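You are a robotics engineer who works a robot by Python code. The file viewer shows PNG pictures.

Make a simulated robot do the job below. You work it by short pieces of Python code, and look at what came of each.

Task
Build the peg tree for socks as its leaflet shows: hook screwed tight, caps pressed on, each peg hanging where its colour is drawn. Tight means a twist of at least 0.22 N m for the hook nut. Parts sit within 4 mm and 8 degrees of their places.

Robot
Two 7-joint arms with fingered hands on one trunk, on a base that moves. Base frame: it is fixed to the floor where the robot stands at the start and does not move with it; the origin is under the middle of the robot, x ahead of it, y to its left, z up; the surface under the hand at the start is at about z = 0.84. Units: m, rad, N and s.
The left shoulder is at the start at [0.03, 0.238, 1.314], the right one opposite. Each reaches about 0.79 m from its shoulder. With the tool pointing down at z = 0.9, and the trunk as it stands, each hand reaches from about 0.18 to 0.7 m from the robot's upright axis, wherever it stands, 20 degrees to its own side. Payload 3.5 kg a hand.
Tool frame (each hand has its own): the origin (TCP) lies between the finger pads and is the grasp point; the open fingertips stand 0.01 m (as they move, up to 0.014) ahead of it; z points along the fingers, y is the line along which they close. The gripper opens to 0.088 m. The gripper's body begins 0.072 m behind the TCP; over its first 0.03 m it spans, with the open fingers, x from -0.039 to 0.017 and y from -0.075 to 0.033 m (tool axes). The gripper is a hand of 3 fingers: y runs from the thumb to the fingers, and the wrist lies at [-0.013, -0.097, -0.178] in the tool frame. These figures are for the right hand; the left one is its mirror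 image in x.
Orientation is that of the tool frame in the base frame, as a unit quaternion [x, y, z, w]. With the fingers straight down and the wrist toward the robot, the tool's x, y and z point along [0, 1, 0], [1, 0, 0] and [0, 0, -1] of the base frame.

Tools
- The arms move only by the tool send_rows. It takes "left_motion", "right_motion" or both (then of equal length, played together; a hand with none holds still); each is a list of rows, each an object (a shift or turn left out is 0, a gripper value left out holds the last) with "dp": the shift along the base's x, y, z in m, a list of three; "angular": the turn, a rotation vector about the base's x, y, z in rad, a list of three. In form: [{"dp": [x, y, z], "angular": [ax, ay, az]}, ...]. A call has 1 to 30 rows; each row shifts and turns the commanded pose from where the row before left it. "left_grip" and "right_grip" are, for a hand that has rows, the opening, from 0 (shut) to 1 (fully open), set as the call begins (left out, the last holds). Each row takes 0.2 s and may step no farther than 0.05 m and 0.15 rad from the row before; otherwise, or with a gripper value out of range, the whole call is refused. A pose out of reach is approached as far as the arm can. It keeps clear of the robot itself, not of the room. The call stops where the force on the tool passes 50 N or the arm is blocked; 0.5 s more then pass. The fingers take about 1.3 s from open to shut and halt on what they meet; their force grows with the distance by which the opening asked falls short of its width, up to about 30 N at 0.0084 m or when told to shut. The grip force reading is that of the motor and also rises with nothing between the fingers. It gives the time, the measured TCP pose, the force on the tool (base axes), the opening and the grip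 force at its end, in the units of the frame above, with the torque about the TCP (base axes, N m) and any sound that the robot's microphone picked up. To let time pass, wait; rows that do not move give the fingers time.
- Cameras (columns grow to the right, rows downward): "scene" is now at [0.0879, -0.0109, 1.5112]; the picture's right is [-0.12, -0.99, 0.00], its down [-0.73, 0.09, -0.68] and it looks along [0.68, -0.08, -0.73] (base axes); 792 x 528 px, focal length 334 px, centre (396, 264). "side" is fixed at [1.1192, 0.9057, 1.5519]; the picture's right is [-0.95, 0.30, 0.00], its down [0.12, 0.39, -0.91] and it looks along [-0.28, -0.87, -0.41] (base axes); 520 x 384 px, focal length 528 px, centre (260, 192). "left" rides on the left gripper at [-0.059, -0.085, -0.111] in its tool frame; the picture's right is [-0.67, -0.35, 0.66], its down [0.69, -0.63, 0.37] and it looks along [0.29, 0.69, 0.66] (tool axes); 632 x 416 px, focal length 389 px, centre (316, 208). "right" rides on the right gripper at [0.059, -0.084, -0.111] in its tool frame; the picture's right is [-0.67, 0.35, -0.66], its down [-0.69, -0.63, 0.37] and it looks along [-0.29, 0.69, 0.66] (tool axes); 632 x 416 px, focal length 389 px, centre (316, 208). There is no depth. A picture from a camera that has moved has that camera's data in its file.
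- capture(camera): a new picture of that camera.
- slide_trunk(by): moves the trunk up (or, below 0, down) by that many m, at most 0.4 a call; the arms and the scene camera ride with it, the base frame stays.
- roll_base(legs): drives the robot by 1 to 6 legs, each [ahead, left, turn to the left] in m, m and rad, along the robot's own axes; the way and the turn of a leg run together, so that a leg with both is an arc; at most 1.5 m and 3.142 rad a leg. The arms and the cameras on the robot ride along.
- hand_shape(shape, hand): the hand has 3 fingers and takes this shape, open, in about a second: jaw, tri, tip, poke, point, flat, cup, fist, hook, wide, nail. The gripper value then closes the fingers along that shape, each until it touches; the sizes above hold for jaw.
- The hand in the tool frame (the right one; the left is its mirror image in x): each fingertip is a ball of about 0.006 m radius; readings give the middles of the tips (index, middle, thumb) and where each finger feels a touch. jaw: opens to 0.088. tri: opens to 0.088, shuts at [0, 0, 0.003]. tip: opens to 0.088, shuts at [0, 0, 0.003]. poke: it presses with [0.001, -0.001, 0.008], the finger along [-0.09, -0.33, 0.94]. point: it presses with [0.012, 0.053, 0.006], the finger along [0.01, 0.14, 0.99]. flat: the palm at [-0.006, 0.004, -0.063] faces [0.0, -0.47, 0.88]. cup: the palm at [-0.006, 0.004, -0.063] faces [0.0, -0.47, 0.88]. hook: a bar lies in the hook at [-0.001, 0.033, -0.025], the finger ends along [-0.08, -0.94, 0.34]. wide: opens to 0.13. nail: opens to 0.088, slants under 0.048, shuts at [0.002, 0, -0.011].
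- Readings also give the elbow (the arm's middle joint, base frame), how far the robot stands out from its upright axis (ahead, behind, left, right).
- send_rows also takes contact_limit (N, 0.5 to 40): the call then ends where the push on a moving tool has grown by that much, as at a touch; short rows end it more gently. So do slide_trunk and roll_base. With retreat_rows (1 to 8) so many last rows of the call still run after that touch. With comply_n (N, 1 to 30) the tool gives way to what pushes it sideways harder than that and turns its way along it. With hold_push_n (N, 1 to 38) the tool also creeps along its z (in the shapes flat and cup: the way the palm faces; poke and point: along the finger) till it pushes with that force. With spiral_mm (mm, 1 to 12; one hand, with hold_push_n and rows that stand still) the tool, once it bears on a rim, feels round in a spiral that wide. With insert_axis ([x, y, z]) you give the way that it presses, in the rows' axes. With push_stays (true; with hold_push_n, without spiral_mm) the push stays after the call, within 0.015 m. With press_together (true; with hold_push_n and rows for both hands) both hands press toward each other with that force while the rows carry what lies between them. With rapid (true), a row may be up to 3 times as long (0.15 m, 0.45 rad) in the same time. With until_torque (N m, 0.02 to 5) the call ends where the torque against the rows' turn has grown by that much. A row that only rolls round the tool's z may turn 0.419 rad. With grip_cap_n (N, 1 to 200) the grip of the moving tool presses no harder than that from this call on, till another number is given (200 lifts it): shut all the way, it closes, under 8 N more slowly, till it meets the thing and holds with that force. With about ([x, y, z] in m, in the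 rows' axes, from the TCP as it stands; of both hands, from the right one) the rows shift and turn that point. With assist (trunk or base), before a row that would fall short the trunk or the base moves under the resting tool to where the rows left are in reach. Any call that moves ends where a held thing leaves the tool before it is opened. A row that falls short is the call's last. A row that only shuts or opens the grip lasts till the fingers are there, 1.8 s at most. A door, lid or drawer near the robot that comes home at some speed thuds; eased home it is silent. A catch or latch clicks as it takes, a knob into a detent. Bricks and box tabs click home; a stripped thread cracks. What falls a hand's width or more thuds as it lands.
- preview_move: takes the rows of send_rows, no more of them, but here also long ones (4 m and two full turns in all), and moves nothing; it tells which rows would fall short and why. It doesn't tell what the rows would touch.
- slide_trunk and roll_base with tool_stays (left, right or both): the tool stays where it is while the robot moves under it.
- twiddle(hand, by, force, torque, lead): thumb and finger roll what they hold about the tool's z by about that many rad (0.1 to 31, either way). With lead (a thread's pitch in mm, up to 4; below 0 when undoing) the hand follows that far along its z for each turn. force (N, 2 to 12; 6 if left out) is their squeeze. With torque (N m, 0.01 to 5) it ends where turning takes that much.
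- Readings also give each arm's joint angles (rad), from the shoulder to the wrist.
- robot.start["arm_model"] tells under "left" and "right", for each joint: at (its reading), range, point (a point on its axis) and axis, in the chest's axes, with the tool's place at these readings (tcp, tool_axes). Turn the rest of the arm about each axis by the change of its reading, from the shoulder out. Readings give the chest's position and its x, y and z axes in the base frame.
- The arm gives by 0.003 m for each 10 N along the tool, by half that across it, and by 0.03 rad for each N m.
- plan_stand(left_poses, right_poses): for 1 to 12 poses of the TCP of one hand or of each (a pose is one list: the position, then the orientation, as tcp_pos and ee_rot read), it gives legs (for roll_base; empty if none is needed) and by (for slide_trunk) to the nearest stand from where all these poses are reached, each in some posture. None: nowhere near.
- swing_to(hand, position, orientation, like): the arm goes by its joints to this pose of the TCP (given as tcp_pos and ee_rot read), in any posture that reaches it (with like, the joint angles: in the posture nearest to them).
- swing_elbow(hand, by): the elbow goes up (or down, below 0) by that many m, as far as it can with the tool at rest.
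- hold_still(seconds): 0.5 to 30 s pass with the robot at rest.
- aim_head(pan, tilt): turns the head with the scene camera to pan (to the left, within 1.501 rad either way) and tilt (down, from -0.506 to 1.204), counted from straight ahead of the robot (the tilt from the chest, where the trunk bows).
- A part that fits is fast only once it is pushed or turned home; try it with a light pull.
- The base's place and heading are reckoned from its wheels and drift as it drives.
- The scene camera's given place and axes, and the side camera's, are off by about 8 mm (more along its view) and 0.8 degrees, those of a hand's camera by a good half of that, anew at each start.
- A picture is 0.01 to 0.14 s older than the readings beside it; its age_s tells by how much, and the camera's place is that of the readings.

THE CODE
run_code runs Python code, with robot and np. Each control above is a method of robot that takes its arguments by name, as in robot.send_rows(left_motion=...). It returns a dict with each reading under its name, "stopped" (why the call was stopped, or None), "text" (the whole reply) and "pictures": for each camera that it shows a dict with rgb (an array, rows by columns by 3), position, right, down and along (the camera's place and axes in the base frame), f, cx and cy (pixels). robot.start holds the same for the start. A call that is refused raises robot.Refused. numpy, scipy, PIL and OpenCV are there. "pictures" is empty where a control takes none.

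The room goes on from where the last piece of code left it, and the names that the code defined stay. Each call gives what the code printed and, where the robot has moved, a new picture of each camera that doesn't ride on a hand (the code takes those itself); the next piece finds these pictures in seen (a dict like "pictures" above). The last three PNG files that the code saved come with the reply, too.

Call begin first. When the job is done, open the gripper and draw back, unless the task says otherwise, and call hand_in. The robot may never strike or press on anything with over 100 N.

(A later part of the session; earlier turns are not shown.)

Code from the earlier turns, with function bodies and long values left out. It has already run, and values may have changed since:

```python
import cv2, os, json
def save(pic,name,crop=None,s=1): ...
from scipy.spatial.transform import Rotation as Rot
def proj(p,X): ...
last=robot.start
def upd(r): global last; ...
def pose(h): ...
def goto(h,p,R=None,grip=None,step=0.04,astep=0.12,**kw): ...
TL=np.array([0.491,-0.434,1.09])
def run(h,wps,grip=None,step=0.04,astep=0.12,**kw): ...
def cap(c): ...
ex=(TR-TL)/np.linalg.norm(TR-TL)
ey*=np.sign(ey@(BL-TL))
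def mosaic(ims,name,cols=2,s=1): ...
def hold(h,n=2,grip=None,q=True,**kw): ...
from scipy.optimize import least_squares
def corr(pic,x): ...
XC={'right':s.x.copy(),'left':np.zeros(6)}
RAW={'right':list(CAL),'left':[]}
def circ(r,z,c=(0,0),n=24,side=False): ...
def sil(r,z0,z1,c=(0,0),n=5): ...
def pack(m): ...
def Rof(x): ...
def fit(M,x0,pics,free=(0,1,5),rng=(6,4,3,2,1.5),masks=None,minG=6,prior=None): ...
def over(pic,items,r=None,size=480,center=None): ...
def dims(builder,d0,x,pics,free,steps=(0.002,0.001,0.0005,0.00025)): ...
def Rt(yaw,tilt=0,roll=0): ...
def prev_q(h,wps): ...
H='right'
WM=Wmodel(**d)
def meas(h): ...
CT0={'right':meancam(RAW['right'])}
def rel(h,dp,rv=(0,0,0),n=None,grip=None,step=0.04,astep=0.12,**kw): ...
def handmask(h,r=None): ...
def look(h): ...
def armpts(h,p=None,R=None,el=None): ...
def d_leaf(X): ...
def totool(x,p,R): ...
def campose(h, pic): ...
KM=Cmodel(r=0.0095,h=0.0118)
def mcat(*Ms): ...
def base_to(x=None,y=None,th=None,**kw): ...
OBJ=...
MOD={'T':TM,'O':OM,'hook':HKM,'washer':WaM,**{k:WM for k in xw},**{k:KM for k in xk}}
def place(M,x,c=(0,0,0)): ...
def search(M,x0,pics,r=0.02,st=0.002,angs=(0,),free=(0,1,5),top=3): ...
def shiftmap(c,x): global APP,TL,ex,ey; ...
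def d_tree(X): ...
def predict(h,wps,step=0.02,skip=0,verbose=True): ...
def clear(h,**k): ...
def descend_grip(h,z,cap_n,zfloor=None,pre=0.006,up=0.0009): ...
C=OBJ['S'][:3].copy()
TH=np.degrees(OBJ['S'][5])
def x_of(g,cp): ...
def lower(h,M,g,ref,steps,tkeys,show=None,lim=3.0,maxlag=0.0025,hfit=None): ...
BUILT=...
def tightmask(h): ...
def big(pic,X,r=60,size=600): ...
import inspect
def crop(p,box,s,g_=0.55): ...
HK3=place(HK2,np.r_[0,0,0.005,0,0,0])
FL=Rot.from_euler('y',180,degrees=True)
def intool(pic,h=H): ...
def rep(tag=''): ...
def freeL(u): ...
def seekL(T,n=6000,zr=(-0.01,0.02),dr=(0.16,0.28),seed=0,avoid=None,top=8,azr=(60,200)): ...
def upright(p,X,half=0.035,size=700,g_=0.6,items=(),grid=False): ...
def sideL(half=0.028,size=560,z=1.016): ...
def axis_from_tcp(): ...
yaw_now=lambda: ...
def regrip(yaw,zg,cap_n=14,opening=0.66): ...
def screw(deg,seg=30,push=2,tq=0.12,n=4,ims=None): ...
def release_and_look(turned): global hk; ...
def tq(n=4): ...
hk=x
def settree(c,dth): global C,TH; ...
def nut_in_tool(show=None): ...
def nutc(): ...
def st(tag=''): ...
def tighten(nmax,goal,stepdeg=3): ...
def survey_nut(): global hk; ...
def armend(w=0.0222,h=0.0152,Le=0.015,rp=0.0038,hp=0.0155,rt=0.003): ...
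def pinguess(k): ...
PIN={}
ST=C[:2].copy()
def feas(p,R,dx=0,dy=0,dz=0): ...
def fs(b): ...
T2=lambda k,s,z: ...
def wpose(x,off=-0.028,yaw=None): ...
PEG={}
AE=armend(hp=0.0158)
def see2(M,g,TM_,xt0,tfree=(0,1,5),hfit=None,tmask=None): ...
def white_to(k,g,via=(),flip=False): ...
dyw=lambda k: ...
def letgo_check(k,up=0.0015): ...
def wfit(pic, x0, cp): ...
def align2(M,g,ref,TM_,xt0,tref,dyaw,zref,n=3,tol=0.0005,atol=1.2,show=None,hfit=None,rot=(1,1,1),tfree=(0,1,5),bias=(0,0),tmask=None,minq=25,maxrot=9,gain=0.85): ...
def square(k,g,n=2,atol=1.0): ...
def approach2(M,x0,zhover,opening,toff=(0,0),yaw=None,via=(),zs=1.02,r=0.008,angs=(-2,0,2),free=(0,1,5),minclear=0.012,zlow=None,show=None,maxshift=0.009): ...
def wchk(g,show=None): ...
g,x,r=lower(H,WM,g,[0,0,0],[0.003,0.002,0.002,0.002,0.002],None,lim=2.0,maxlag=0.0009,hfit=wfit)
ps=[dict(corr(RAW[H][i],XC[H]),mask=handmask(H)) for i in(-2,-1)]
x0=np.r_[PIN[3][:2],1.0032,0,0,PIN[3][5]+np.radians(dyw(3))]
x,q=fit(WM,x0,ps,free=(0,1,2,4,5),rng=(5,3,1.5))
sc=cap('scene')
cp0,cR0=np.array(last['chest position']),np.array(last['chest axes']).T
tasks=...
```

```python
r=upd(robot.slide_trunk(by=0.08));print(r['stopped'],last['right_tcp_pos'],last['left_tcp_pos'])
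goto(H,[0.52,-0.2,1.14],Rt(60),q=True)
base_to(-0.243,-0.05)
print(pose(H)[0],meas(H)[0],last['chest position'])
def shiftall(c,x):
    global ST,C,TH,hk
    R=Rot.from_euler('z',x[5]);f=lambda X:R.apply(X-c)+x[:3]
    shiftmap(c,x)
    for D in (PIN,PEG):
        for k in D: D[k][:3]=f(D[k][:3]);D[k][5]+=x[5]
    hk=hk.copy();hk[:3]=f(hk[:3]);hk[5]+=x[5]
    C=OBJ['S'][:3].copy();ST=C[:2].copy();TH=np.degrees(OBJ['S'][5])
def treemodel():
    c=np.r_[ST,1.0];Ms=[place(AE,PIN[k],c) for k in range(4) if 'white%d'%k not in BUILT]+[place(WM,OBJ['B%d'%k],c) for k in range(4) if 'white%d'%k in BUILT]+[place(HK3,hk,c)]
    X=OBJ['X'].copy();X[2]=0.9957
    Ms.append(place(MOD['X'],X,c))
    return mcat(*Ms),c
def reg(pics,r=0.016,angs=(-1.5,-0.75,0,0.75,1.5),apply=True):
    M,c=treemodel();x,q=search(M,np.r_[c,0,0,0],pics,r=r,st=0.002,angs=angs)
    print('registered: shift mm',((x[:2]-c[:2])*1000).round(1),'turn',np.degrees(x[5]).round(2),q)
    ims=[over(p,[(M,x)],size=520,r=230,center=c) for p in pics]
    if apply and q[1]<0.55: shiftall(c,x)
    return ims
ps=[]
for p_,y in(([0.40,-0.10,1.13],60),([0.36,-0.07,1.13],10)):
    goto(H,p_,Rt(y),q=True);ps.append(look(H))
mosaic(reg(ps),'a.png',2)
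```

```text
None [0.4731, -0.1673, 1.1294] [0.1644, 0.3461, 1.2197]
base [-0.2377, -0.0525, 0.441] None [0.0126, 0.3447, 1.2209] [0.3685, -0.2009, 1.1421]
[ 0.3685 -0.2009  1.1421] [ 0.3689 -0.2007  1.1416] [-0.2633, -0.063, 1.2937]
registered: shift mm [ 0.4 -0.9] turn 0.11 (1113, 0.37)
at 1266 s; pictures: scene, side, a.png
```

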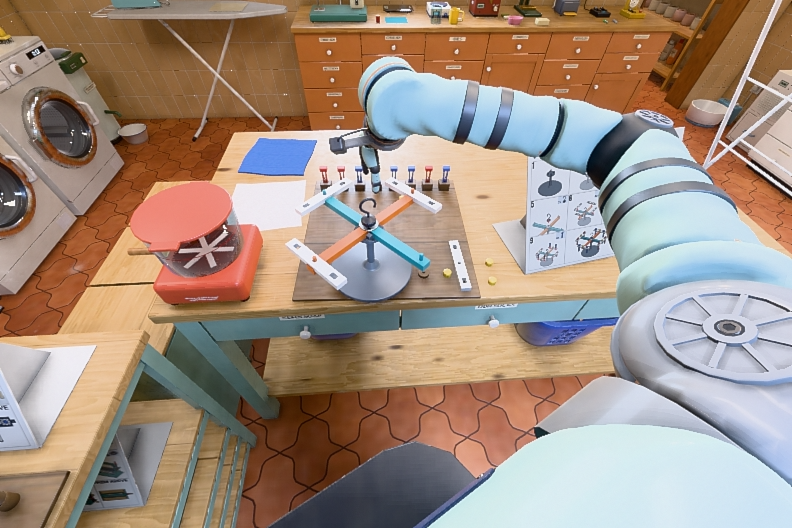

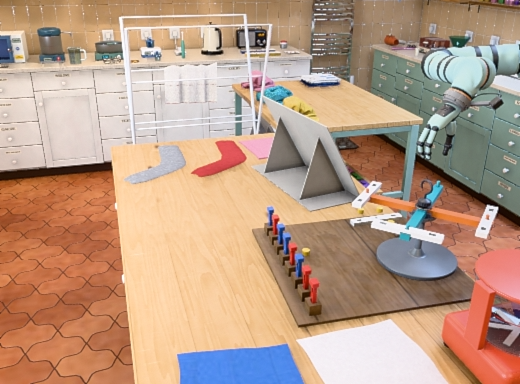

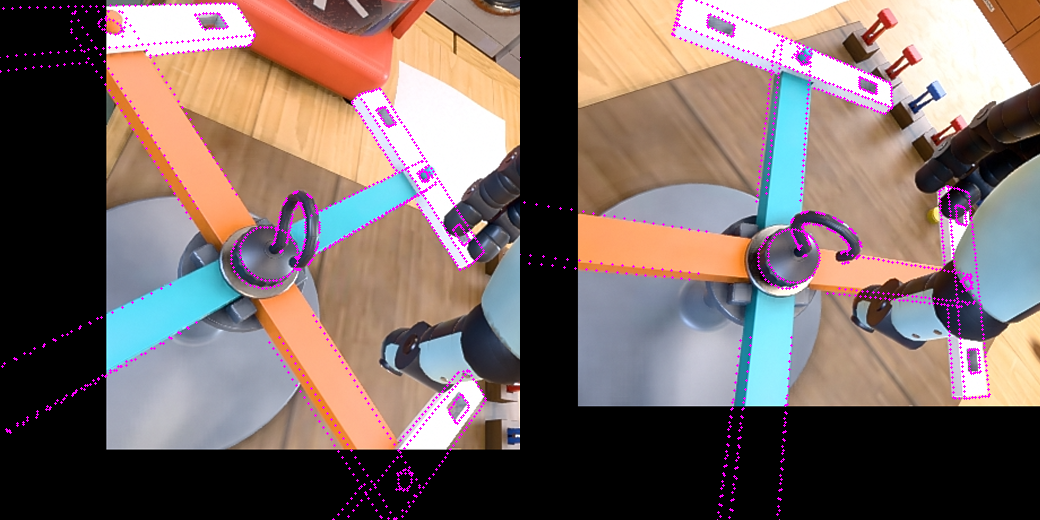

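```python
k=2;x0=PIN[2].copy();ys=(20,70,115)
wps=[([*x0[:2],1.12],Rt(ys[0])),([*x0[:2],1.055],Rt(ys[0]))];full=wps+[([*x0[:2],1.055],Rt(y)) for y in ys[1:]]
t=prev_q(H,full);res_=predict(H,full,verbose=False);print(t.split('\n')[0],res_.min(0).round(3))
assert 'fall short' not in t
run(H,wps,q=True);ps=[look(H)]
for y in ys[1:]: goto(H,[*x0[:2],1.055],Rt(y),q=True,astep=0.14);ps.append(look(H))
x,q=fit(AE,x0,ps,free=(0,1,2,5),rng=(8,5,3,1.5));print(x[:3],((x-x0)[:3]*1000).round(1),np.degrees(x[5]-x0[5]),q)
PIN[2][:2]=0.6*x[:2]+0.4*x0[:2]
sh=[]
via=[([0.33,-0.27,1.06],Rt(90))]
xw=approach2(WM,OBJ['W4'],0.905,0.45,toff=(0.011,0),yaw=lambda x:np.degrees(x[5])+90 if False else (np.degrees(x[5])+90),via=via+[([0.35,-0.28,0.97],Rt(90))],zs=0.94,zlow=0.86,show=sh) if False else None
OBJ['W4'][5]=OBJ['W4'][5]+np.pi if abs(OBJ['W4'][5])<1 else OBJ['W4'][5]
xw=approach2(WM,OBJ['W4'],0.905,0.45,toff=(0.011,0),yaw=lambda x:np.degrees(x[5])-90,via=via+[([0.35,-0.28,0.97],Rt(90))],zs=0.94,zlow=0.86,show=sh)
mosaic(sh,'a.png',2);print(clear(H))
```

```text
every row is in reach [0.051 0.227 0.288 0.229 0.   ]
[ 0.2703 -0.1563  0.9952] [ 1.5  2.  -0.5] -0.20819117672144913 (353, 0.25)
predicted [0.012 0.019 0.357 0.299 0.   ]
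every row is in reach
right fingertips at the last pose, as now bent (base frame): [[0.375, -0.25, 0.858], [0.39, -0.251, 0.857], [0.379, -0.307, 0.858]]
  to [ 0.33 -0.27  1.06] tree 0.045 (0) leaf 0.154 app 0.357 margin 0.30 err 0.0000 elbow [ 0.08 -0.49  1.29]
  to [ 0.35 -0.28  0.97] tree 0.040 (0) leaf 0.084 app 0.430 margin 0.32 err 0.0000 elbow [ 0.1  -0.46  1.23]
  to [ 0.379 -0.279  0.94 ] tree 0.012 (1) leaf 0.048 app 0.432 margin 0.38 err 0.0000 elbow [ 0.12 -0.43  1.21]
  to [ 0.379 -0.279  0.905] tree 0.018 (1) leaf 0.034 app 0.432 margin 0.40 err 0.0000 elbow [ 0.12 -0.41  1.19]
  to [ 0.379 -0.279  0.86 ] tree 0.031 (1) leaf 0.019 app 0.432 margin 0.41 err 0.0000 elbow [ 0.13 -0.38  1.16]
Traceback (most recent call last):
  File "code180", line 13, in <module>
    xw=approach2(WM,OBJ['W4'],0.905,0.45,toff=(0.011,0),yaw=lambda x:np.degrees(x[5])-90,via=via+[([0.35,-0.28,0.97],Rt(90))],zs=0.94,zlow=0.86,show=sh)
  File "code173", line 10, in approach2
    if 'fall short' in t or res_[:,:3].min()<minclear: print(t);predict(H,chk_);raise RuntimeError('reach')
                                                                                ^^^^^^^^^^^^^^^^^^^^^^^^^^^
RuntimeError: reach
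at 1272 s; pictures: scene, side
```

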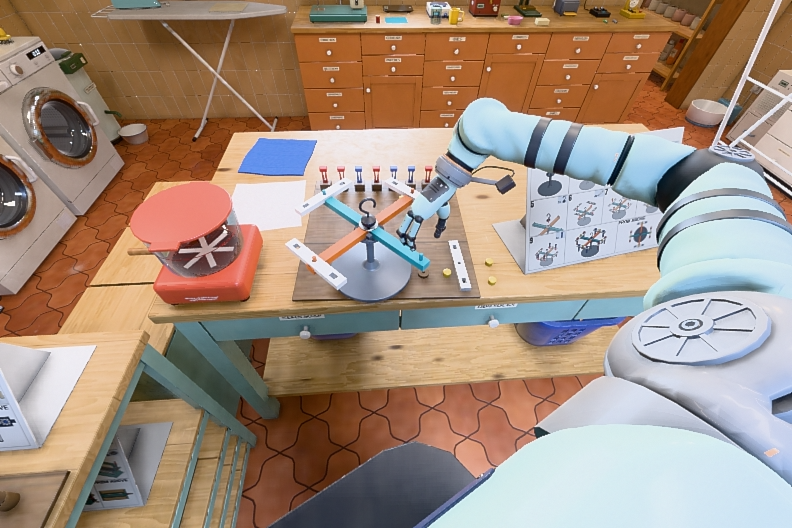

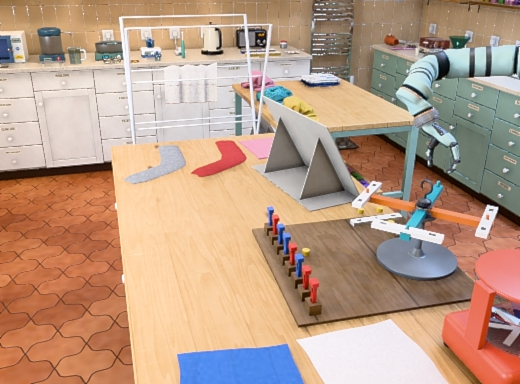

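```python
sh=[]
via=[([0.32,-0.27,1.06],Rt(90)),([0.35,-0.28,0.97],Rt(90)),([0.35,-0.28,0.905],Rt(90))]
xw=approach2(WM,OBJ['W4'],0.895,0.45,toff=(0.010,0),yaw=lambda x:np.degrees(x[5])-90,via=via,zs=0.895,zlow=0.86,show=sh)
mosaic(sh,'a.png',2);print(clear(H))
```

```text
predicted [0.024 0.02  0.358 0.297 0.   ]
seen [ 0.3696 -0.2797  0.8597] 179.4 (182, 0.01) shift mm [ 1.3 -0.4] tree 0.023 leaf 0.033 app 0.432 elbow [0.1192, -0.4096, 1.1772]
again [ 0.3687 -0.2802  0.8597] 179.4 (180, 0.16)
tree 0.025 leaf 0.031 app 0.433 elbow [0.121, -0.4094, 1.1775]
at 1279 s; pictures: scene, side, a.png
```

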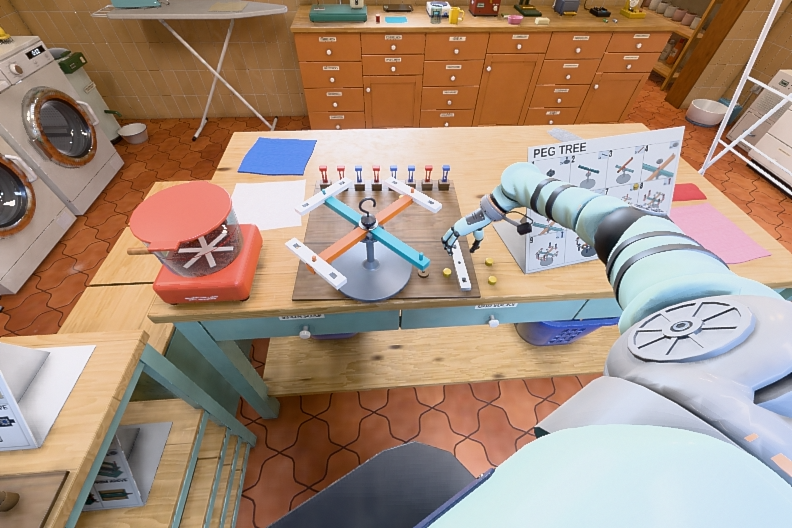

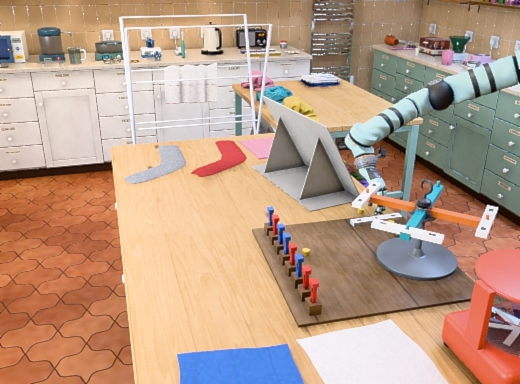

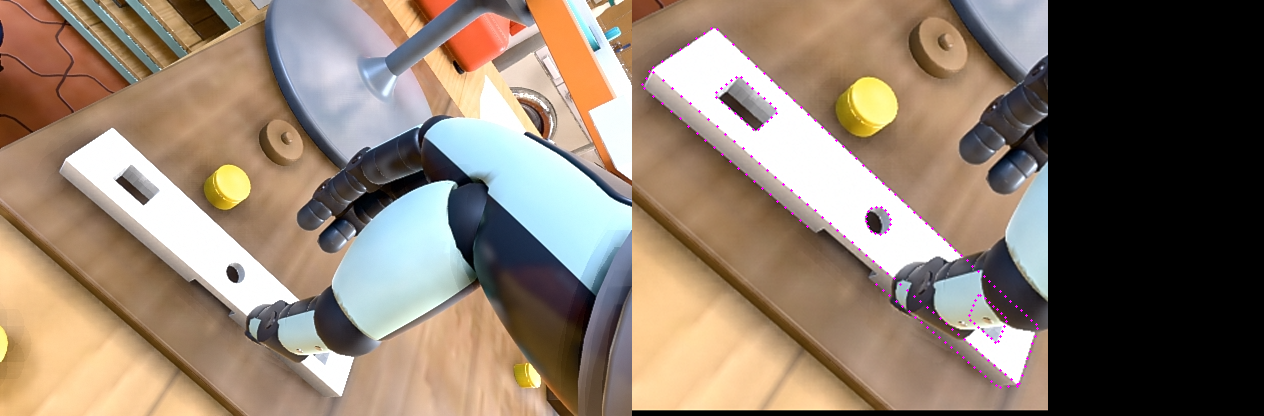

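```python
descend_grip(H,0.8598,12,zfloor=True);print(clear(H))
g=totool(xw,*meas(H))
rel(H,[0,0,0.03],step=0.008,q=True);sh=[]
g=wchk(g,sh)
p0,R0=pose(H)
white_to(2,g,via=[([0.345,-0.285,0.905],R0),([0.335,-0.285,0.97],R0),([0.33,-0.28,1.06],R0)])
g,x,xt,e=align2(WM,g,[0,0,-0.009],AE,PIN[2],[0,0,0],dyw(2),1.020,show=sh,hfit=wfit,n=4,gain=0.75)
mosaic([RAW[H][-1]]+sh,'a.png',3)
```

```text
down at 0.8589 touch
right pos [ 0.3788 -0.2809  0.8597] rpy [-0.3 -0.1 89.5] F [0.0, 0.4, -0.1] T [0.0, 0.0, 0.0] w 0.0187 gf 12.1 stop None
[[0.0045, 0.0112, 0.0027], [-0.0091, 0.0117, 0.0042], [-0.0002, -0.0134, 0.0022]]
tree 0.048 leaf 0.019 app 0.434 elbow [0.1242, -0.3785, 1.1583]
bar [ 0.3685 -0.281   0.8889] [  0.5   1.2 177.5] (166, 0.22) in hand [ 9.6 -1.2 -0.5] w 0.019 11.8
  to [ 0.345 -0.285  0.905] tree 0.048 (1) leaf 0.058 app 0.441 margin 0.45 err 0.0000 elbow [ 0.1  -0.45  1.19]
  to [ 0.335 -0.285  0.97 ] tree 0.047 (1) leaf 0.070 app 0.441 margin 0.40 err 0.0000 elbow [ 0.09 -0.48  1.23]
  to [ 0.33 -0.28  1.06] tree 0.058 (0) leaf 0.108 app 0.439 margin 0.30 err 0.0000 elbow [ 0.08 -0.49  1.29]
  to [ 0.277 -0.163  1.06 ] tree 0.057 (0) leaf 0.172 app 0.342 margin 0.39 err 0.0000 elbow [ 0.08 -0.49  1.3 ]
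  to [ 0.277 -0.163  1.035] tree 0.035 (0) leaf 0.272 app 0.340 margin 0.41 err 0.0000 elbow [ 0.08 -0.49  1.28]
None tree 0.036 leaf 0.272 app 0.340 elbow [0.0814, -0.4883, 1.2935]
  err mm [ 0.2  0.9 -7.2] deg [ 0.7 -0.1 -0.1] held (167, 0.24) target [-1.  0.  0.] -0.3 (63, 0.16) in hand [ 9.5 -1.1 -0.3]
  err mm [ 0.2  0.2 -0.7] deg [ 0.8 -0.2 -0.2] held (167, 0.24) target [0.3 0.9 0. ] -0.2 (60, 0.21) in hand [ 9.5 -1.1 -0.3]
at 1291 s; pictures: scene, side, a.png
```

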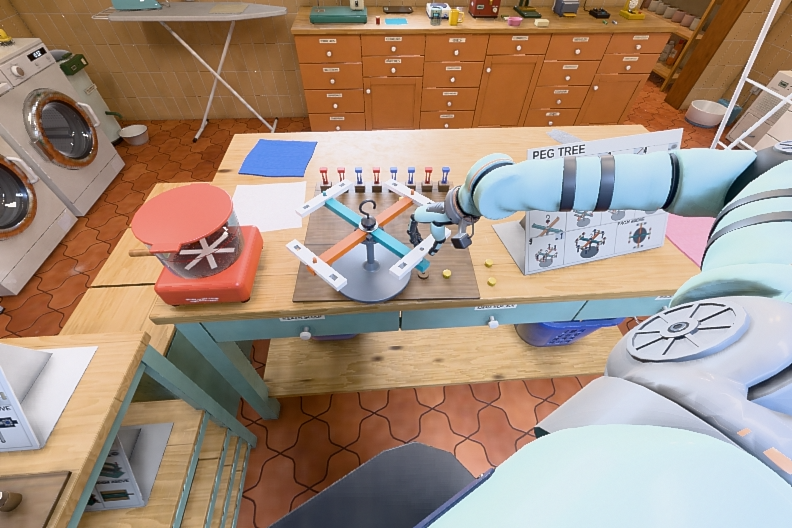

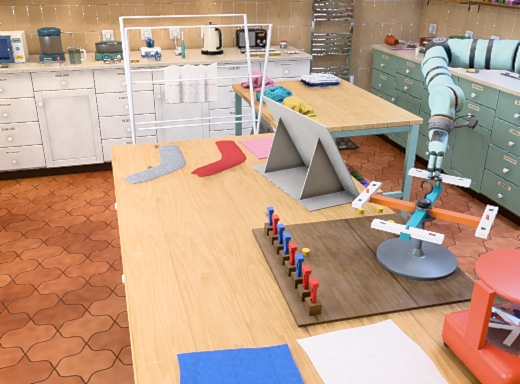

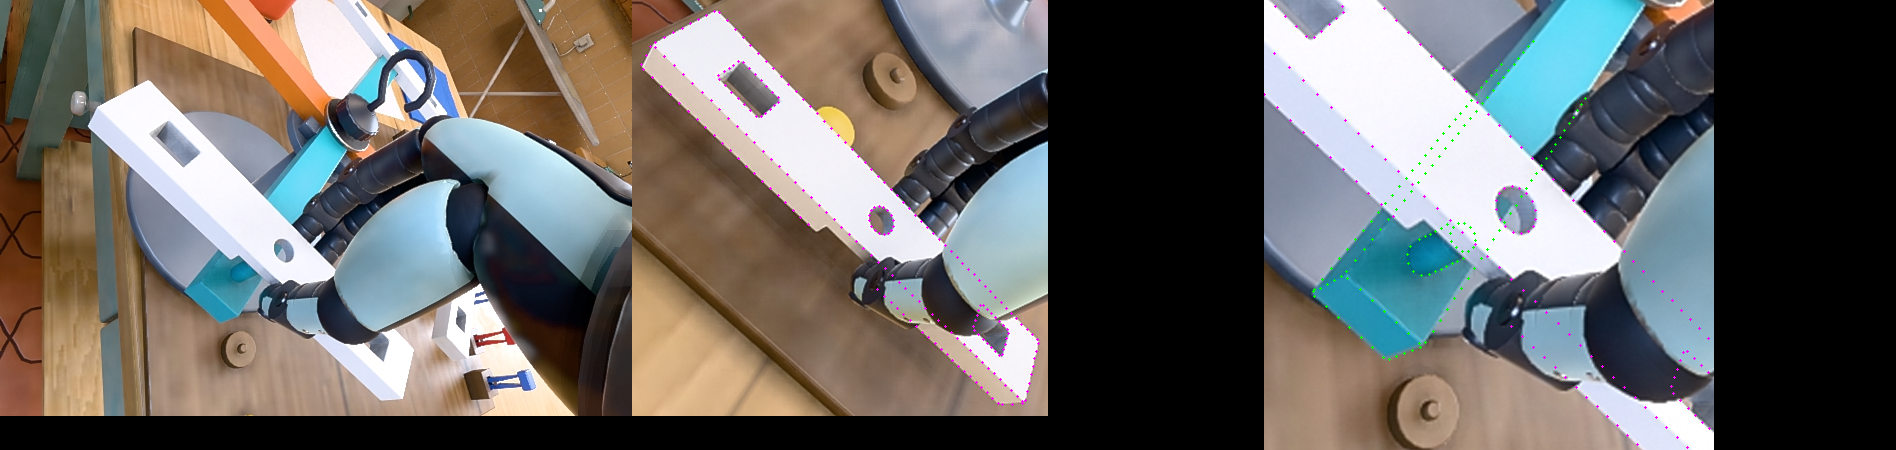

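```python
sh=[]
g,x,r=lower(H,WM,g,[0,0,0],[0.007,0.002,0.002,0.002,0.003],None,show=sh,lim=2.0,maxlag=0.0012,hfit=wfit)
if x[2]<1.0145 and not r['stopped']:
    g,x=square(2,g,atol=0.8)
    g,x,r=lower(H,WM,g,[0,0,0],[0.003,0.002,0.0015,0.0015,0.0015],None,show=sh,lim=1.8,maxlag=0.0012,hfit=wfit)
rep();mosaic(sh,'a.png',2)
```

```text
ref [ 0.2696 -0.1565  1.0229] deg [  0.2   0.5 132.3] lag mm -0.0 (167, 0.17) F [-0.2, 0.0, -1.4]  
  ref [ 0.2679 -0.1572  1.021 ] deg [  0.1   0.6 132.3] lag mm 0.0 (165, 0.19) F [-0.3, -0.1, -0.5]  
  ref [ 0.2682 -0.1581  1.0184] deg [  0.5   0.4 132.2] lag mm 0.0 (167, 0.21) F [-0.3, 0.3, -0.8]  
  ref [ 0.2681 -0.1567  1.0164] deg [  0.6   0.4 132.2] lag mm -0.0 (167, 0.22) F [-0.5, -0.2, -0.2]  
  ref [ 0.267  -0.1578  1.0129] deg [  0.9   0.3 132.2] lag mm 0.0 (166, 0.23) F [-0.1, -0.5, 0.3]  
  bar [ 0.2671 -0.1577  1.0129] deg [ 0.7 -0.3 -0. ] (167, 0.21) arm [-1.2 -0.1] -0.1 (55, 0.22) [-0.13, -0.12, -0.26]
  ref [ 0.2701 -0.1571  1.0104] deg [  0.5   0.3 132.3] lag mm 0.0 (166, 0.23) F [0.3, -0.4, -0.2]  
  ref [ 0.2685 -0.1573  1.0099] deg [  0.9   0.3 132.4] lag mm -0.0 (167, 0.24) F [0.2, -0.3, 0.2]  
  ref [ 0.2683 -0.1576  1.0078] deg [  0.    1.2 132.2] lag mm -0.3 (165, 0.22) F [0.2, 0.3, -0.4] STOP 
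 [ 0.2764 -0.1646  1.007 ] F [-0.06, -0.21, 0.94] T [0.01, 0.03, -0.02] w 0.018
at 1300 s; pictures: scene, side, a.png
```

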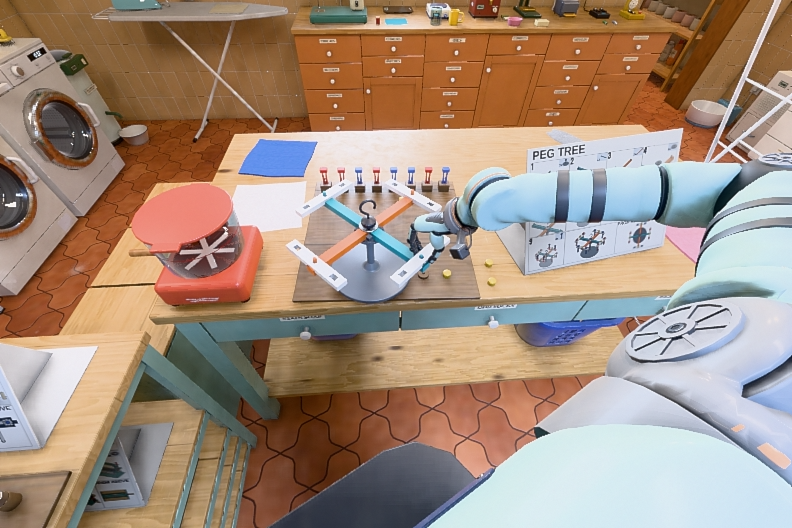

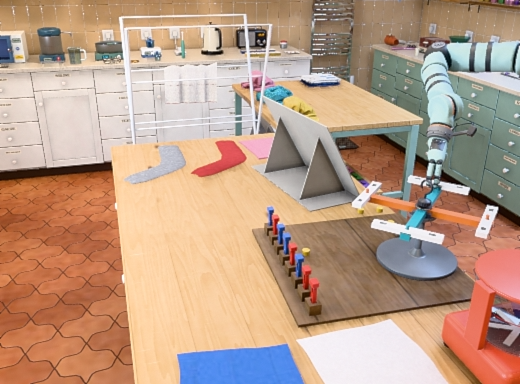

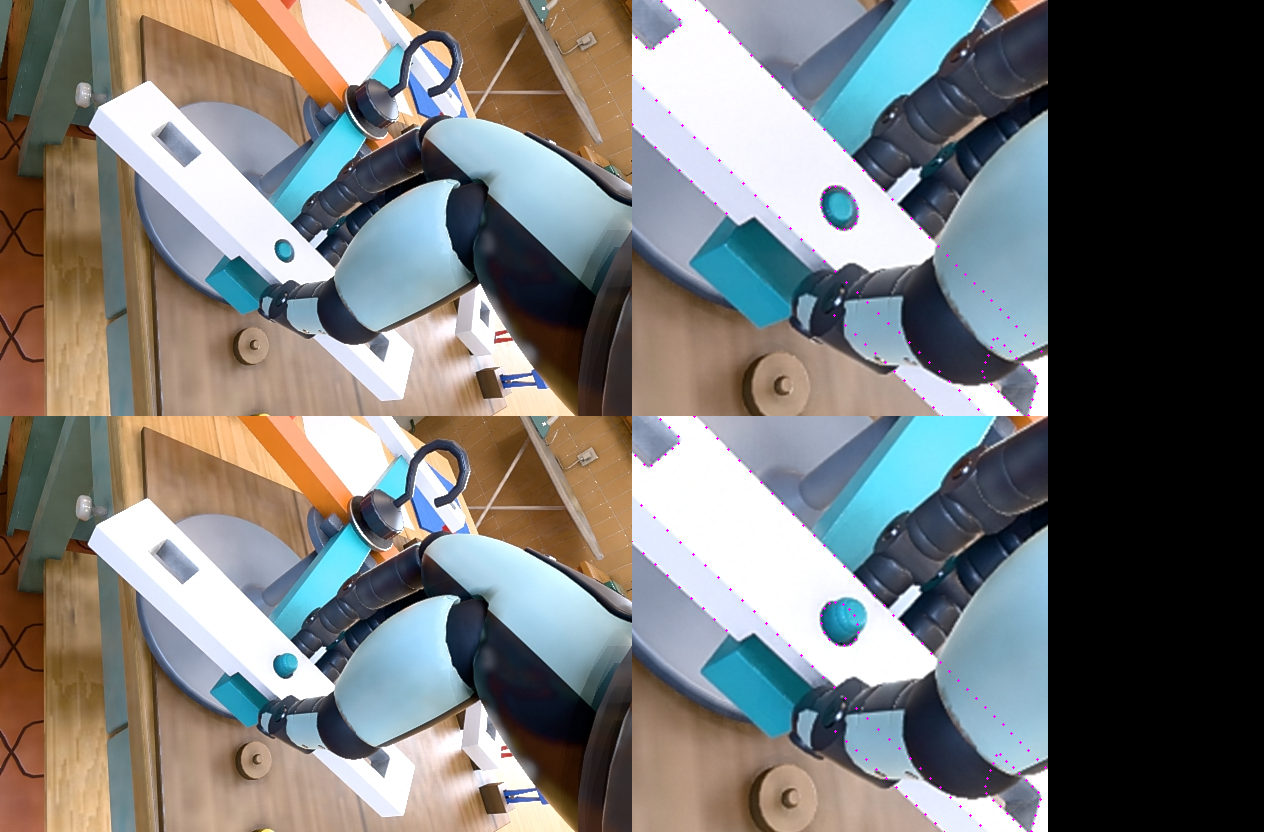

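```python
x=letgo_check(2,up=0.0006)
```

```text
None
white 2 [ 0.269  -0.1572  1.0035] rel mm [-0.7 -0.1  0.3] deg [ 1.1 -0.6  0.6] (354, 0.44)
at 1306 s; pictures: scene, side, a.png
```

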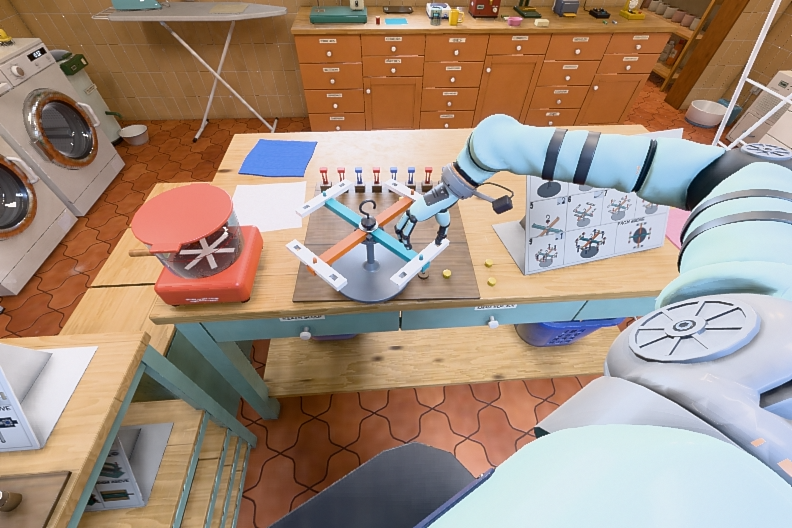

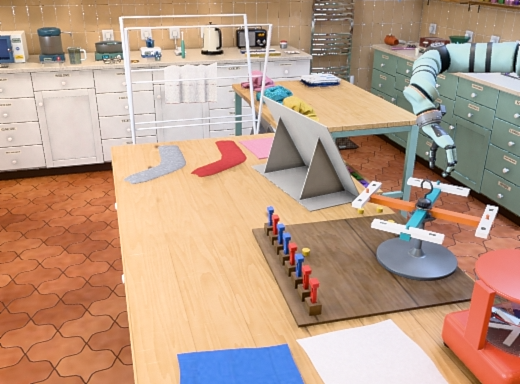

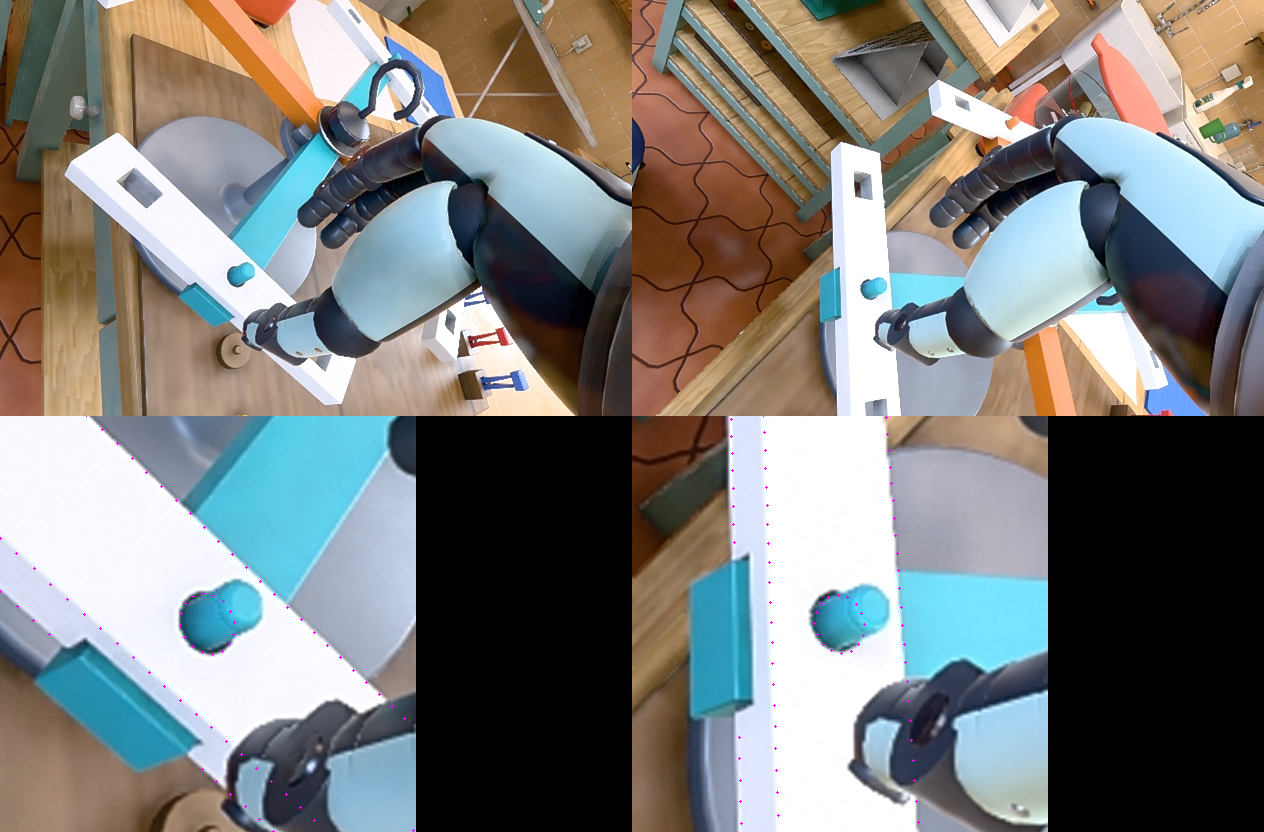

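```python
print(np.hypot(MOD['F'][0][:,0],MOD['F'][0][:,1]).max())
sh=[]
via=[([0.27,-0.16,1.08],Rt(90)),([0.31,-0.33,1.07],Rt(50))]
xk=approach2(KM,OBJ['K1'],0.89,0.42,toff=(-0.001,0),yaw=45,via=via,zs=0.98,zlow=0.851,show=sh,angs=(0,),free=(0,1))
p1=sh[0];goto(H,pose(H)[0],Rt(0),q=True);p2=look(H);goto(H,pose(H)[0],Rt(45),q=True)
mosaic([p1,big(p1,xk[:3],r=40,size=416),big(p2,xk[:3],r=40,size=416),sh[1]],'a.png',2);print(clear(H))
```

```text
0.09900000000000002
predicted [0.063 0.056 0.34  0.402 0.   ]
seen [ 0.3174 -0.352   0.853 ] -0.1 (40, 0.25) shift mm [2.4 1.5] tree 0.084 leaf 0.072 app 0.515 elbow [0.0532, -0.5066, 1.2575]
again [ 0.3162 -0.3512  0.853 ] -0.1 (42, 0.24)
tree 0.088 leaf 0.067 app 0.518 elbow [0.0413, -0.5105, 1.2423]
at 1318 s; pictures: scene, side, a.png
```

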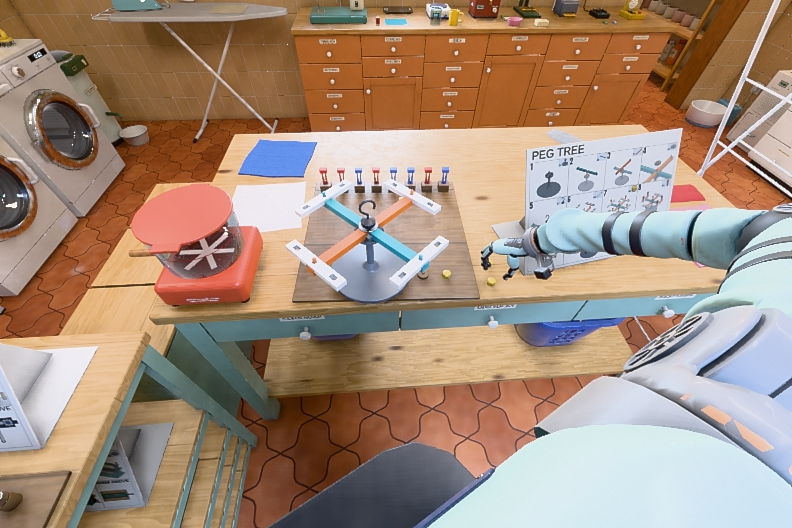

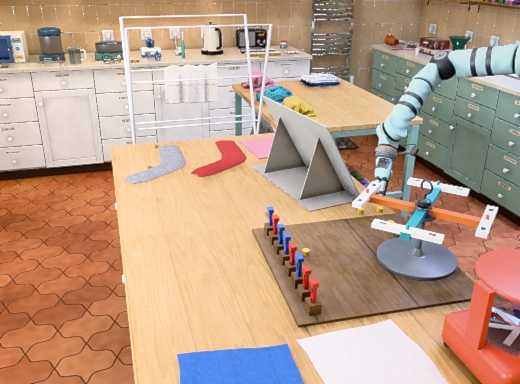

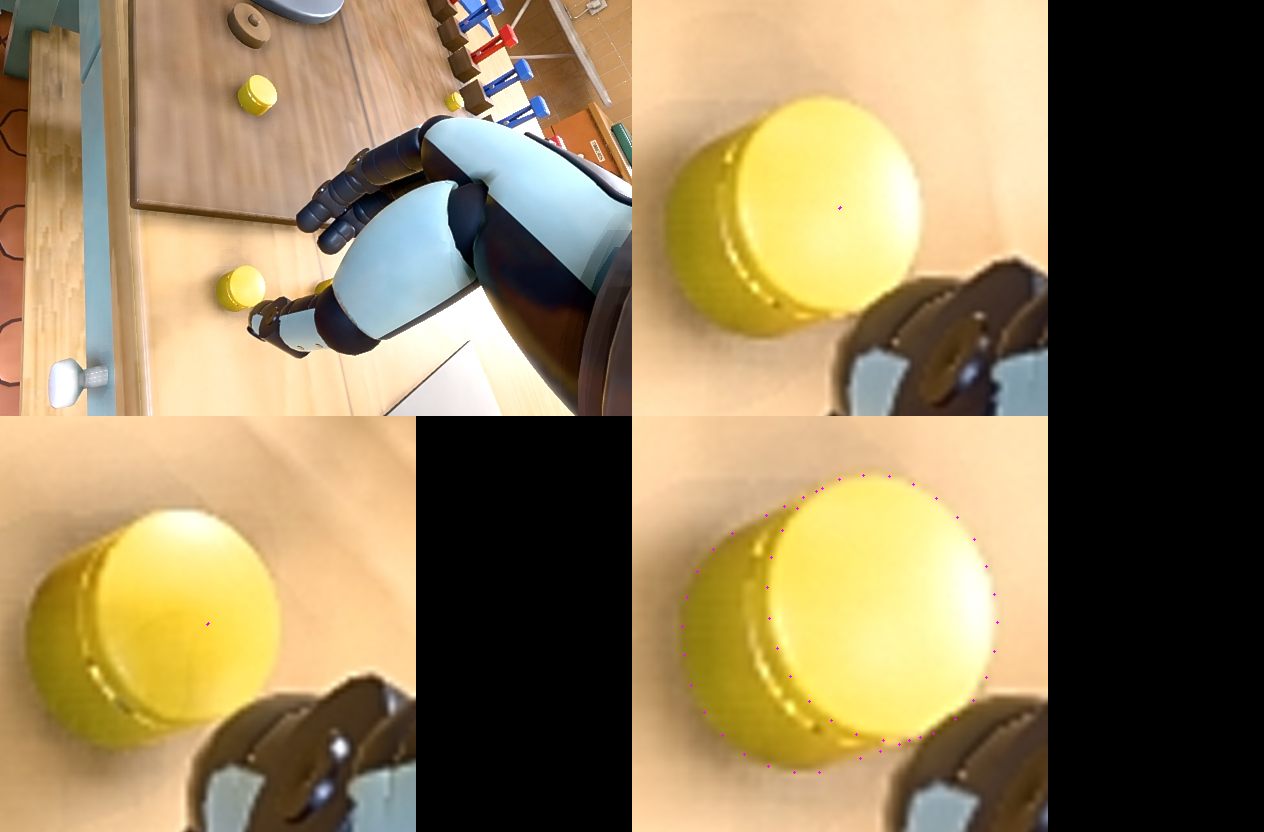

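```python
def capmodel(r=0.0095,h=0.0118,rt=0.0092,zt=0.0005): return pack(circ(rt,-zt,n=40)+circ(r,-h,n=40,side=True)+sil(r,-h+0.001,-0.002,n=7))
p3=look(H)
for p in (p1,p2,p3):
    d,x,s_=dims(capmodel,dict(r=0.0095,h=0.0118,rt=0.0092),xk,[p],(0,1),steps=(0.0004,0.0002));print(d,x[:3])
KM2=capmodel()
x,q=fit(KM2,xk,[p1,p2,p3],free=(0,1,2),rng=(6,4,2,1.5));print(x,q)
def center_on(M,x0,want,zrel=None,n=3,free=(0,1),tol=0.0005):
    # servo so that the part lies at 'want' (tool x,y)
    x=np.array(x0,float);es=[]
    for k in range(n):
        p=look(H);cp=campose(H,p);x,q=fit(M,x,[dict(p,mask=tightmask(H))],free=free,rng=(7,4,2.5,1.5));t=totool(x,*cp)[0];e=np.r_[t[:2]-want,0]
        print('   in tool',(t*1000).round(1),q)
        if q[1]>0.5 or np.linalg.norm(e)>0.006: mosaic([p,over(p,[(M,x)],size=416)],'err.png',2);raise RuntimeError('fit')
        if np.linalg.norm(e)<tol or k==n-1: break
        rel(H,cp[1].apply(e*0.8),q=True)
    return x
rel(H,[0,0,0.868-meas(H)[0][2]],step=0.006,q=True,contact_limit=3)
xk=center_on(KM2,x*[1,1,0,1,1,1]+[0,0,0.853,0,0,0],[-0.001,-0.0005])
descend_grip(H,0.851,5,zfloor=True,up=0.0015)
pk0=look(H);print(last['right_touch'],last['right_fingertips'])
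rel(H,[0,0,0.03],step=0.006,q=True);pk1=look(H);print(last['right_touch'],last['right_grip_width'],last['right_gripper_force'])
b=(250,200,370,320)
mosaic([crop(pk0,b,5,0.8),crop(pk1,b,5,0.8)],'a.png',2)
```

```text
{'r': 0.0095, 'h': 0.0124, 'rt': 0.0092} [ 0.3164 -0.351   0.853 ]
{'r': 0.0093, 'h': 0.013, 'rt': 0.0094} [ 0.3168 -0.35    0.853 ]
{'r': 0.0095, 'h': 0.0126, 'rt': 0.0094} [ 0.3176 -0.3514  0.853 ]
[ 0.3179 -0.3506  0.8505  0.      0.     -0.0011] (168, 0.41)
   in tool [ 0.3  0.8 14.6] (66, 0.18)
   in tool [-0.3 -1.5 13.4] (56, 0.16)
   in tool [-1.3 -0.3 13.4] (57, 0.19)
down at 0.8506 touch
right pos [ 0.3143 -0.3496  0.8509] rpy [ 0.1 -0.1 45. ] F [-0.2, -0.3, 0.1] T [0.0, 0.0, 0.0] w 0.0123 gf 3.7 stop None
[[0.0018, 0.0086, 0.0025], [-0.0068, 0.0074, 0.0029], [0.0002, -0.0087, 0.0019]]
[[0.0024, 0.0091, 0.0031], [-0.0073, 0.0072, 0.0032], [-0.0003, -0.0089, 0.0017]] [[0.0042, 0.0125, 0.0032], [-0.0109, 0.0113, 0.0037], [-0.0007, -0.0128, 0.003]]
[[0.0022, 0.0092, 0.0029], [-0.0074, 0.007, 0.0024], [0.0002, -0.0093, 0.0016]] 0.0114 3.6
at 1329 s; pictures: scene, side, a.png
```

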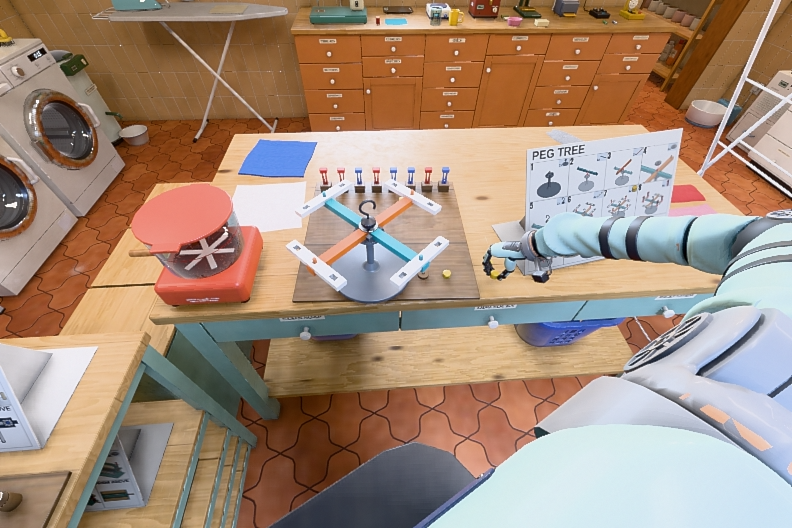

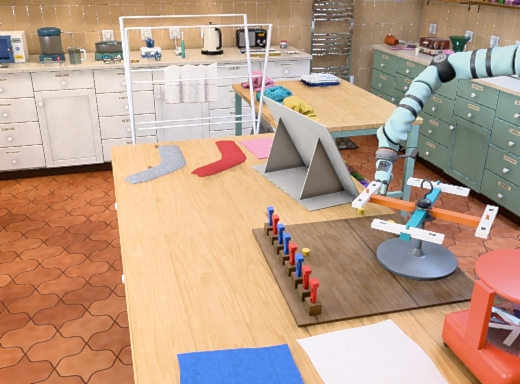

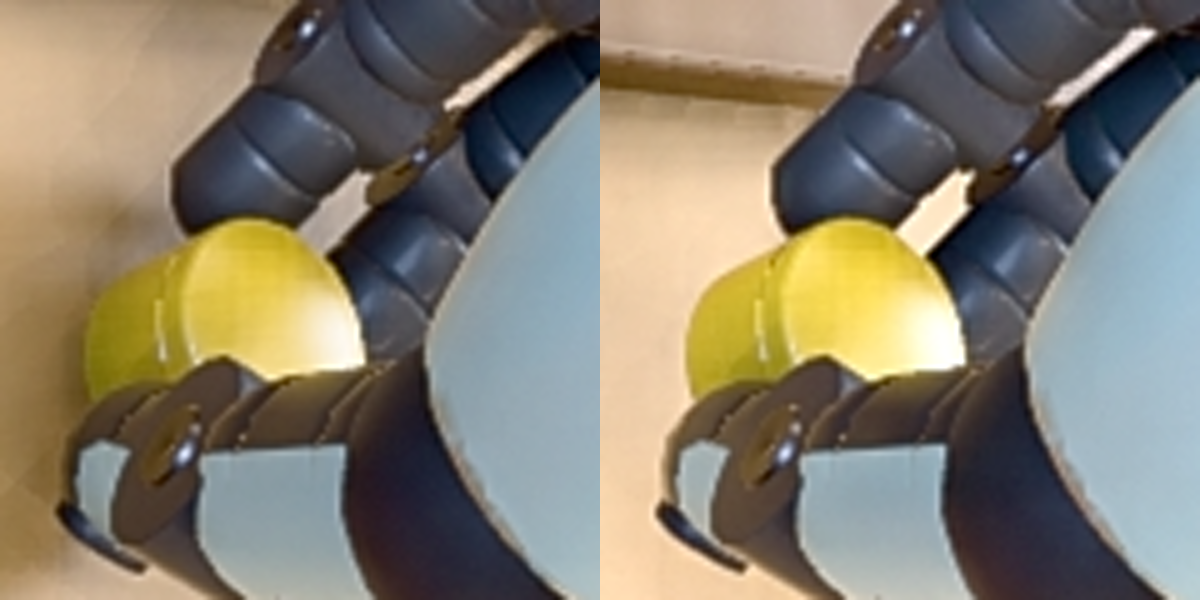

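```python
KM2=capmodel(r=0.0095,h=0.0126,rt=0.0093)
def touchc(n=3):
    v=[]
    for k in range(n):
        hold(H,1);T=np.array(last['right_touch'])[:,:2]
        if len(T)==3: v.append(least_squares(lambda v:np.hypot(*(T-v[:2]).T)-v[2],[0,0,0.0095]).x)
    return np.mean(v,0) if v else None
tc=touchc(5);print('touch centre',tc)
def capmask():
    m=tightmask(H);c,A=CT0['right'];cam=corr(dict(position=c,right=A[0],down=A[1],along=A[2],f=389,cx=316,cy=208),XC[H])
    t=proj(cam,np.array(last['right_fingertips']))[2]
    cv2.fillPoly(m,[np.array([(t[0]-24,t[1]-6),(t[0]-2,t[1]-17),(335,t[1]-15),(335,416),(t[0]-24,416)]).astype(np.int32)],0);return m
KY=-0.0003
def kfit(pic,x0,cp,free=(0,2,3,4)):
    q=intool(pic);q['mask']=capmask();Ri=(cp[1]*FL).inv()
    x=np.r_[Ri.apply(x0[:3]-cp[0]),0,0,0];x[1]=KY
    x,s=fit(KM2,x,[q],free=(0,2),rng=(6,3,1.5))
    if len(free)>2: x,s=fit(KM2,x,[q],free=free,rng=(2,1.5),prior=np.array([1,1,1,3,3,1]))
    return np.r_[cp[0]+Ri.inv().apply(x[:3]),(Ri.inv()*Rof(x)).as_euler('xyz')],s
sh=[]
for p in (pk0,pk1,look(H)):
    cp=campose(H,p);g=(np.array([-0.001,0,-0.001]),FL.inv());x,q=kfit(p,x_of(g,cp),cp);g=totool(x,*cp);print((g[0]*1000).round(1),np.degrees(x[3:5]).round(1),q)
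    pm=dict(p);pm['rgb']=np.where(capmask()[...,None]>0,p['rgb'],p['rgb']//2);sh.append(over(pm,[(KM2,x)],size=500,r=45,center=x[:3]))
    q_=intool(p);q_['mask']=capmask();xx,s=fit(KM2,np.r_[0.001,0,0.001,0,0,0],[q_],free=(0,1,2),rng=(5,3,1.5));print('   free depth',xx[:3],s)
mosaic(sh,'a.png',3)
```

```text
touch centre [-0.0005  0.0002  0.0093]
Traceback (most recent call last):
  File "code187", line 22, in <module>
    cp=campose(H,p);g=(np.array([-0.001,0,-0.001]),FL.inv());x,q=kfit(p,x_of(g,cp),cp);g=totool(x,*cp);print((g[0]*1000).round(1),np.degrees(x[3:5]).round(1),q)
                                                                 ~~~~^^^^^^^^^^^^^^^^^
  File "code187", line 18, in kfit
    if len(free)>2: x,s=fit(KM2,x,[q],free=free,rng=(2,1.5),prior=np.array([1,1,1,3,3,1]))
                        ~~~^^^^^^^^^^^^^^^^^^^^^^^^^^^^^^^^^^^^^^^^^^^^^^^^^^^^^^^^^^^^^^^
  File "code17", line 56, in fit
    so=least_squares(res,x[free],loss='cauchy',f_scale=max(0.5,rg/4),x_scale=np.array([.001,.001,.001,.02,.02,.02])[free]);x[free]=so.x
  File "code17", line 54, in res
    r.append((y-np.array(x0)[free])*np.array([30,30,30,2,2,2])[free]*(1 if prior is None else prior))
             ~~~~~~~~~~~~~~~~~~~~~~~~~~~~~~~~~~~~~~~~~~~~~~~~~~~~~~~^^~~~~~~~~~~~~~~~~~~~~~~~~~~~~~~
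ValueError: operands could not be broadcast together with shapes (4,) (6,)
at 1330 s; pictures: scene, side
```

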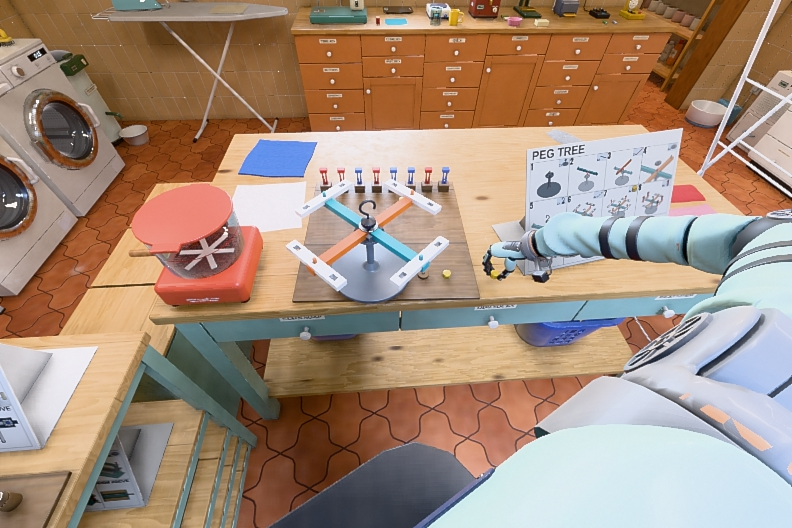

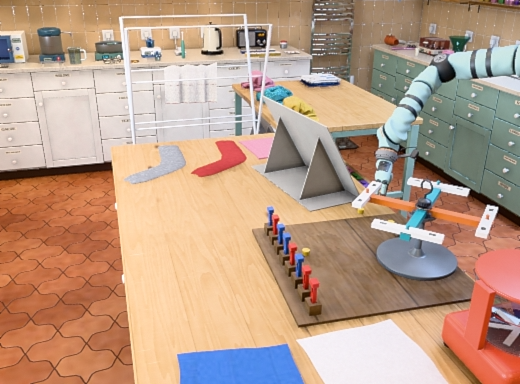

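```python
KY=0.0
def kfit(pic,x0,cp,tilt=True):
    q=intool(pic);q['mask']=capmask();Ri=(cp[1]*FL).inv()
    x=np.r_[Ri.apply(x0[:3]-cp[0]),0,0,0];x[1]=KY
    x,s=fit(KM2,x,[q],free=(0,2),rng=(6,3,1.5))
    if tilt: x,s=fit(KM2,x,[q],free=(0,2,3,4),rng=(2,1.5),prior=np.array([1,1,3,3]))
    return np.r_[cp[0]+Ri.inv().apply(x[:3]),(Ri.inv()*Rof(x)).as_euler('xyz')],s
sh=[]
for p in (pk0,pk1,look(H)):
    cp=campose(H,p);g=(np.array([-0.001,0,-0.001]),FL.inv());x,q=kfit(p,x_of(g,cp),cp);g=totool(x,*cp);print((g[0]*1000).round(1),np.degrees(x[3:5]).round(1),q)
    pm=dict(p);pm['rgb']=np.where(capmask()[...,None]>0,p['rgb'],p['rgb']//2);sh.append(over(pm,[(KM2,x)],size=500,r=45,center=x[:3]))
    q_=intool(p);q_['mask']=capmask();xx,s=fit(KM2,np.r_[0.001,0,0.001,0,0,0],[q_],free=(0,1,2),rng=(5,3,1.5));print('   free depth',xx[:3],s)
mosaic(sh,'a.png',3)
```

```text
[-1.3 -0.  -1.4] [-2.1 -0.3] (42, 0.13)
   free depth [0.0016 0.0003 0.0007] (41, 0.19)
[-1.2  0.  -1.4] [-2.2 -0.4] (42, 0.04)
   free depth [ 0.0012 -0.0003  0.0015] (40, 0.22)
[-1.2  0.  -1.4] [-2.3 -0.4] (42, 0.06)
   free depth [ 0.0012 -0.0003  0.0015] (40, 0.2)
at 1331 s; pictures: scene, side, a.png
```

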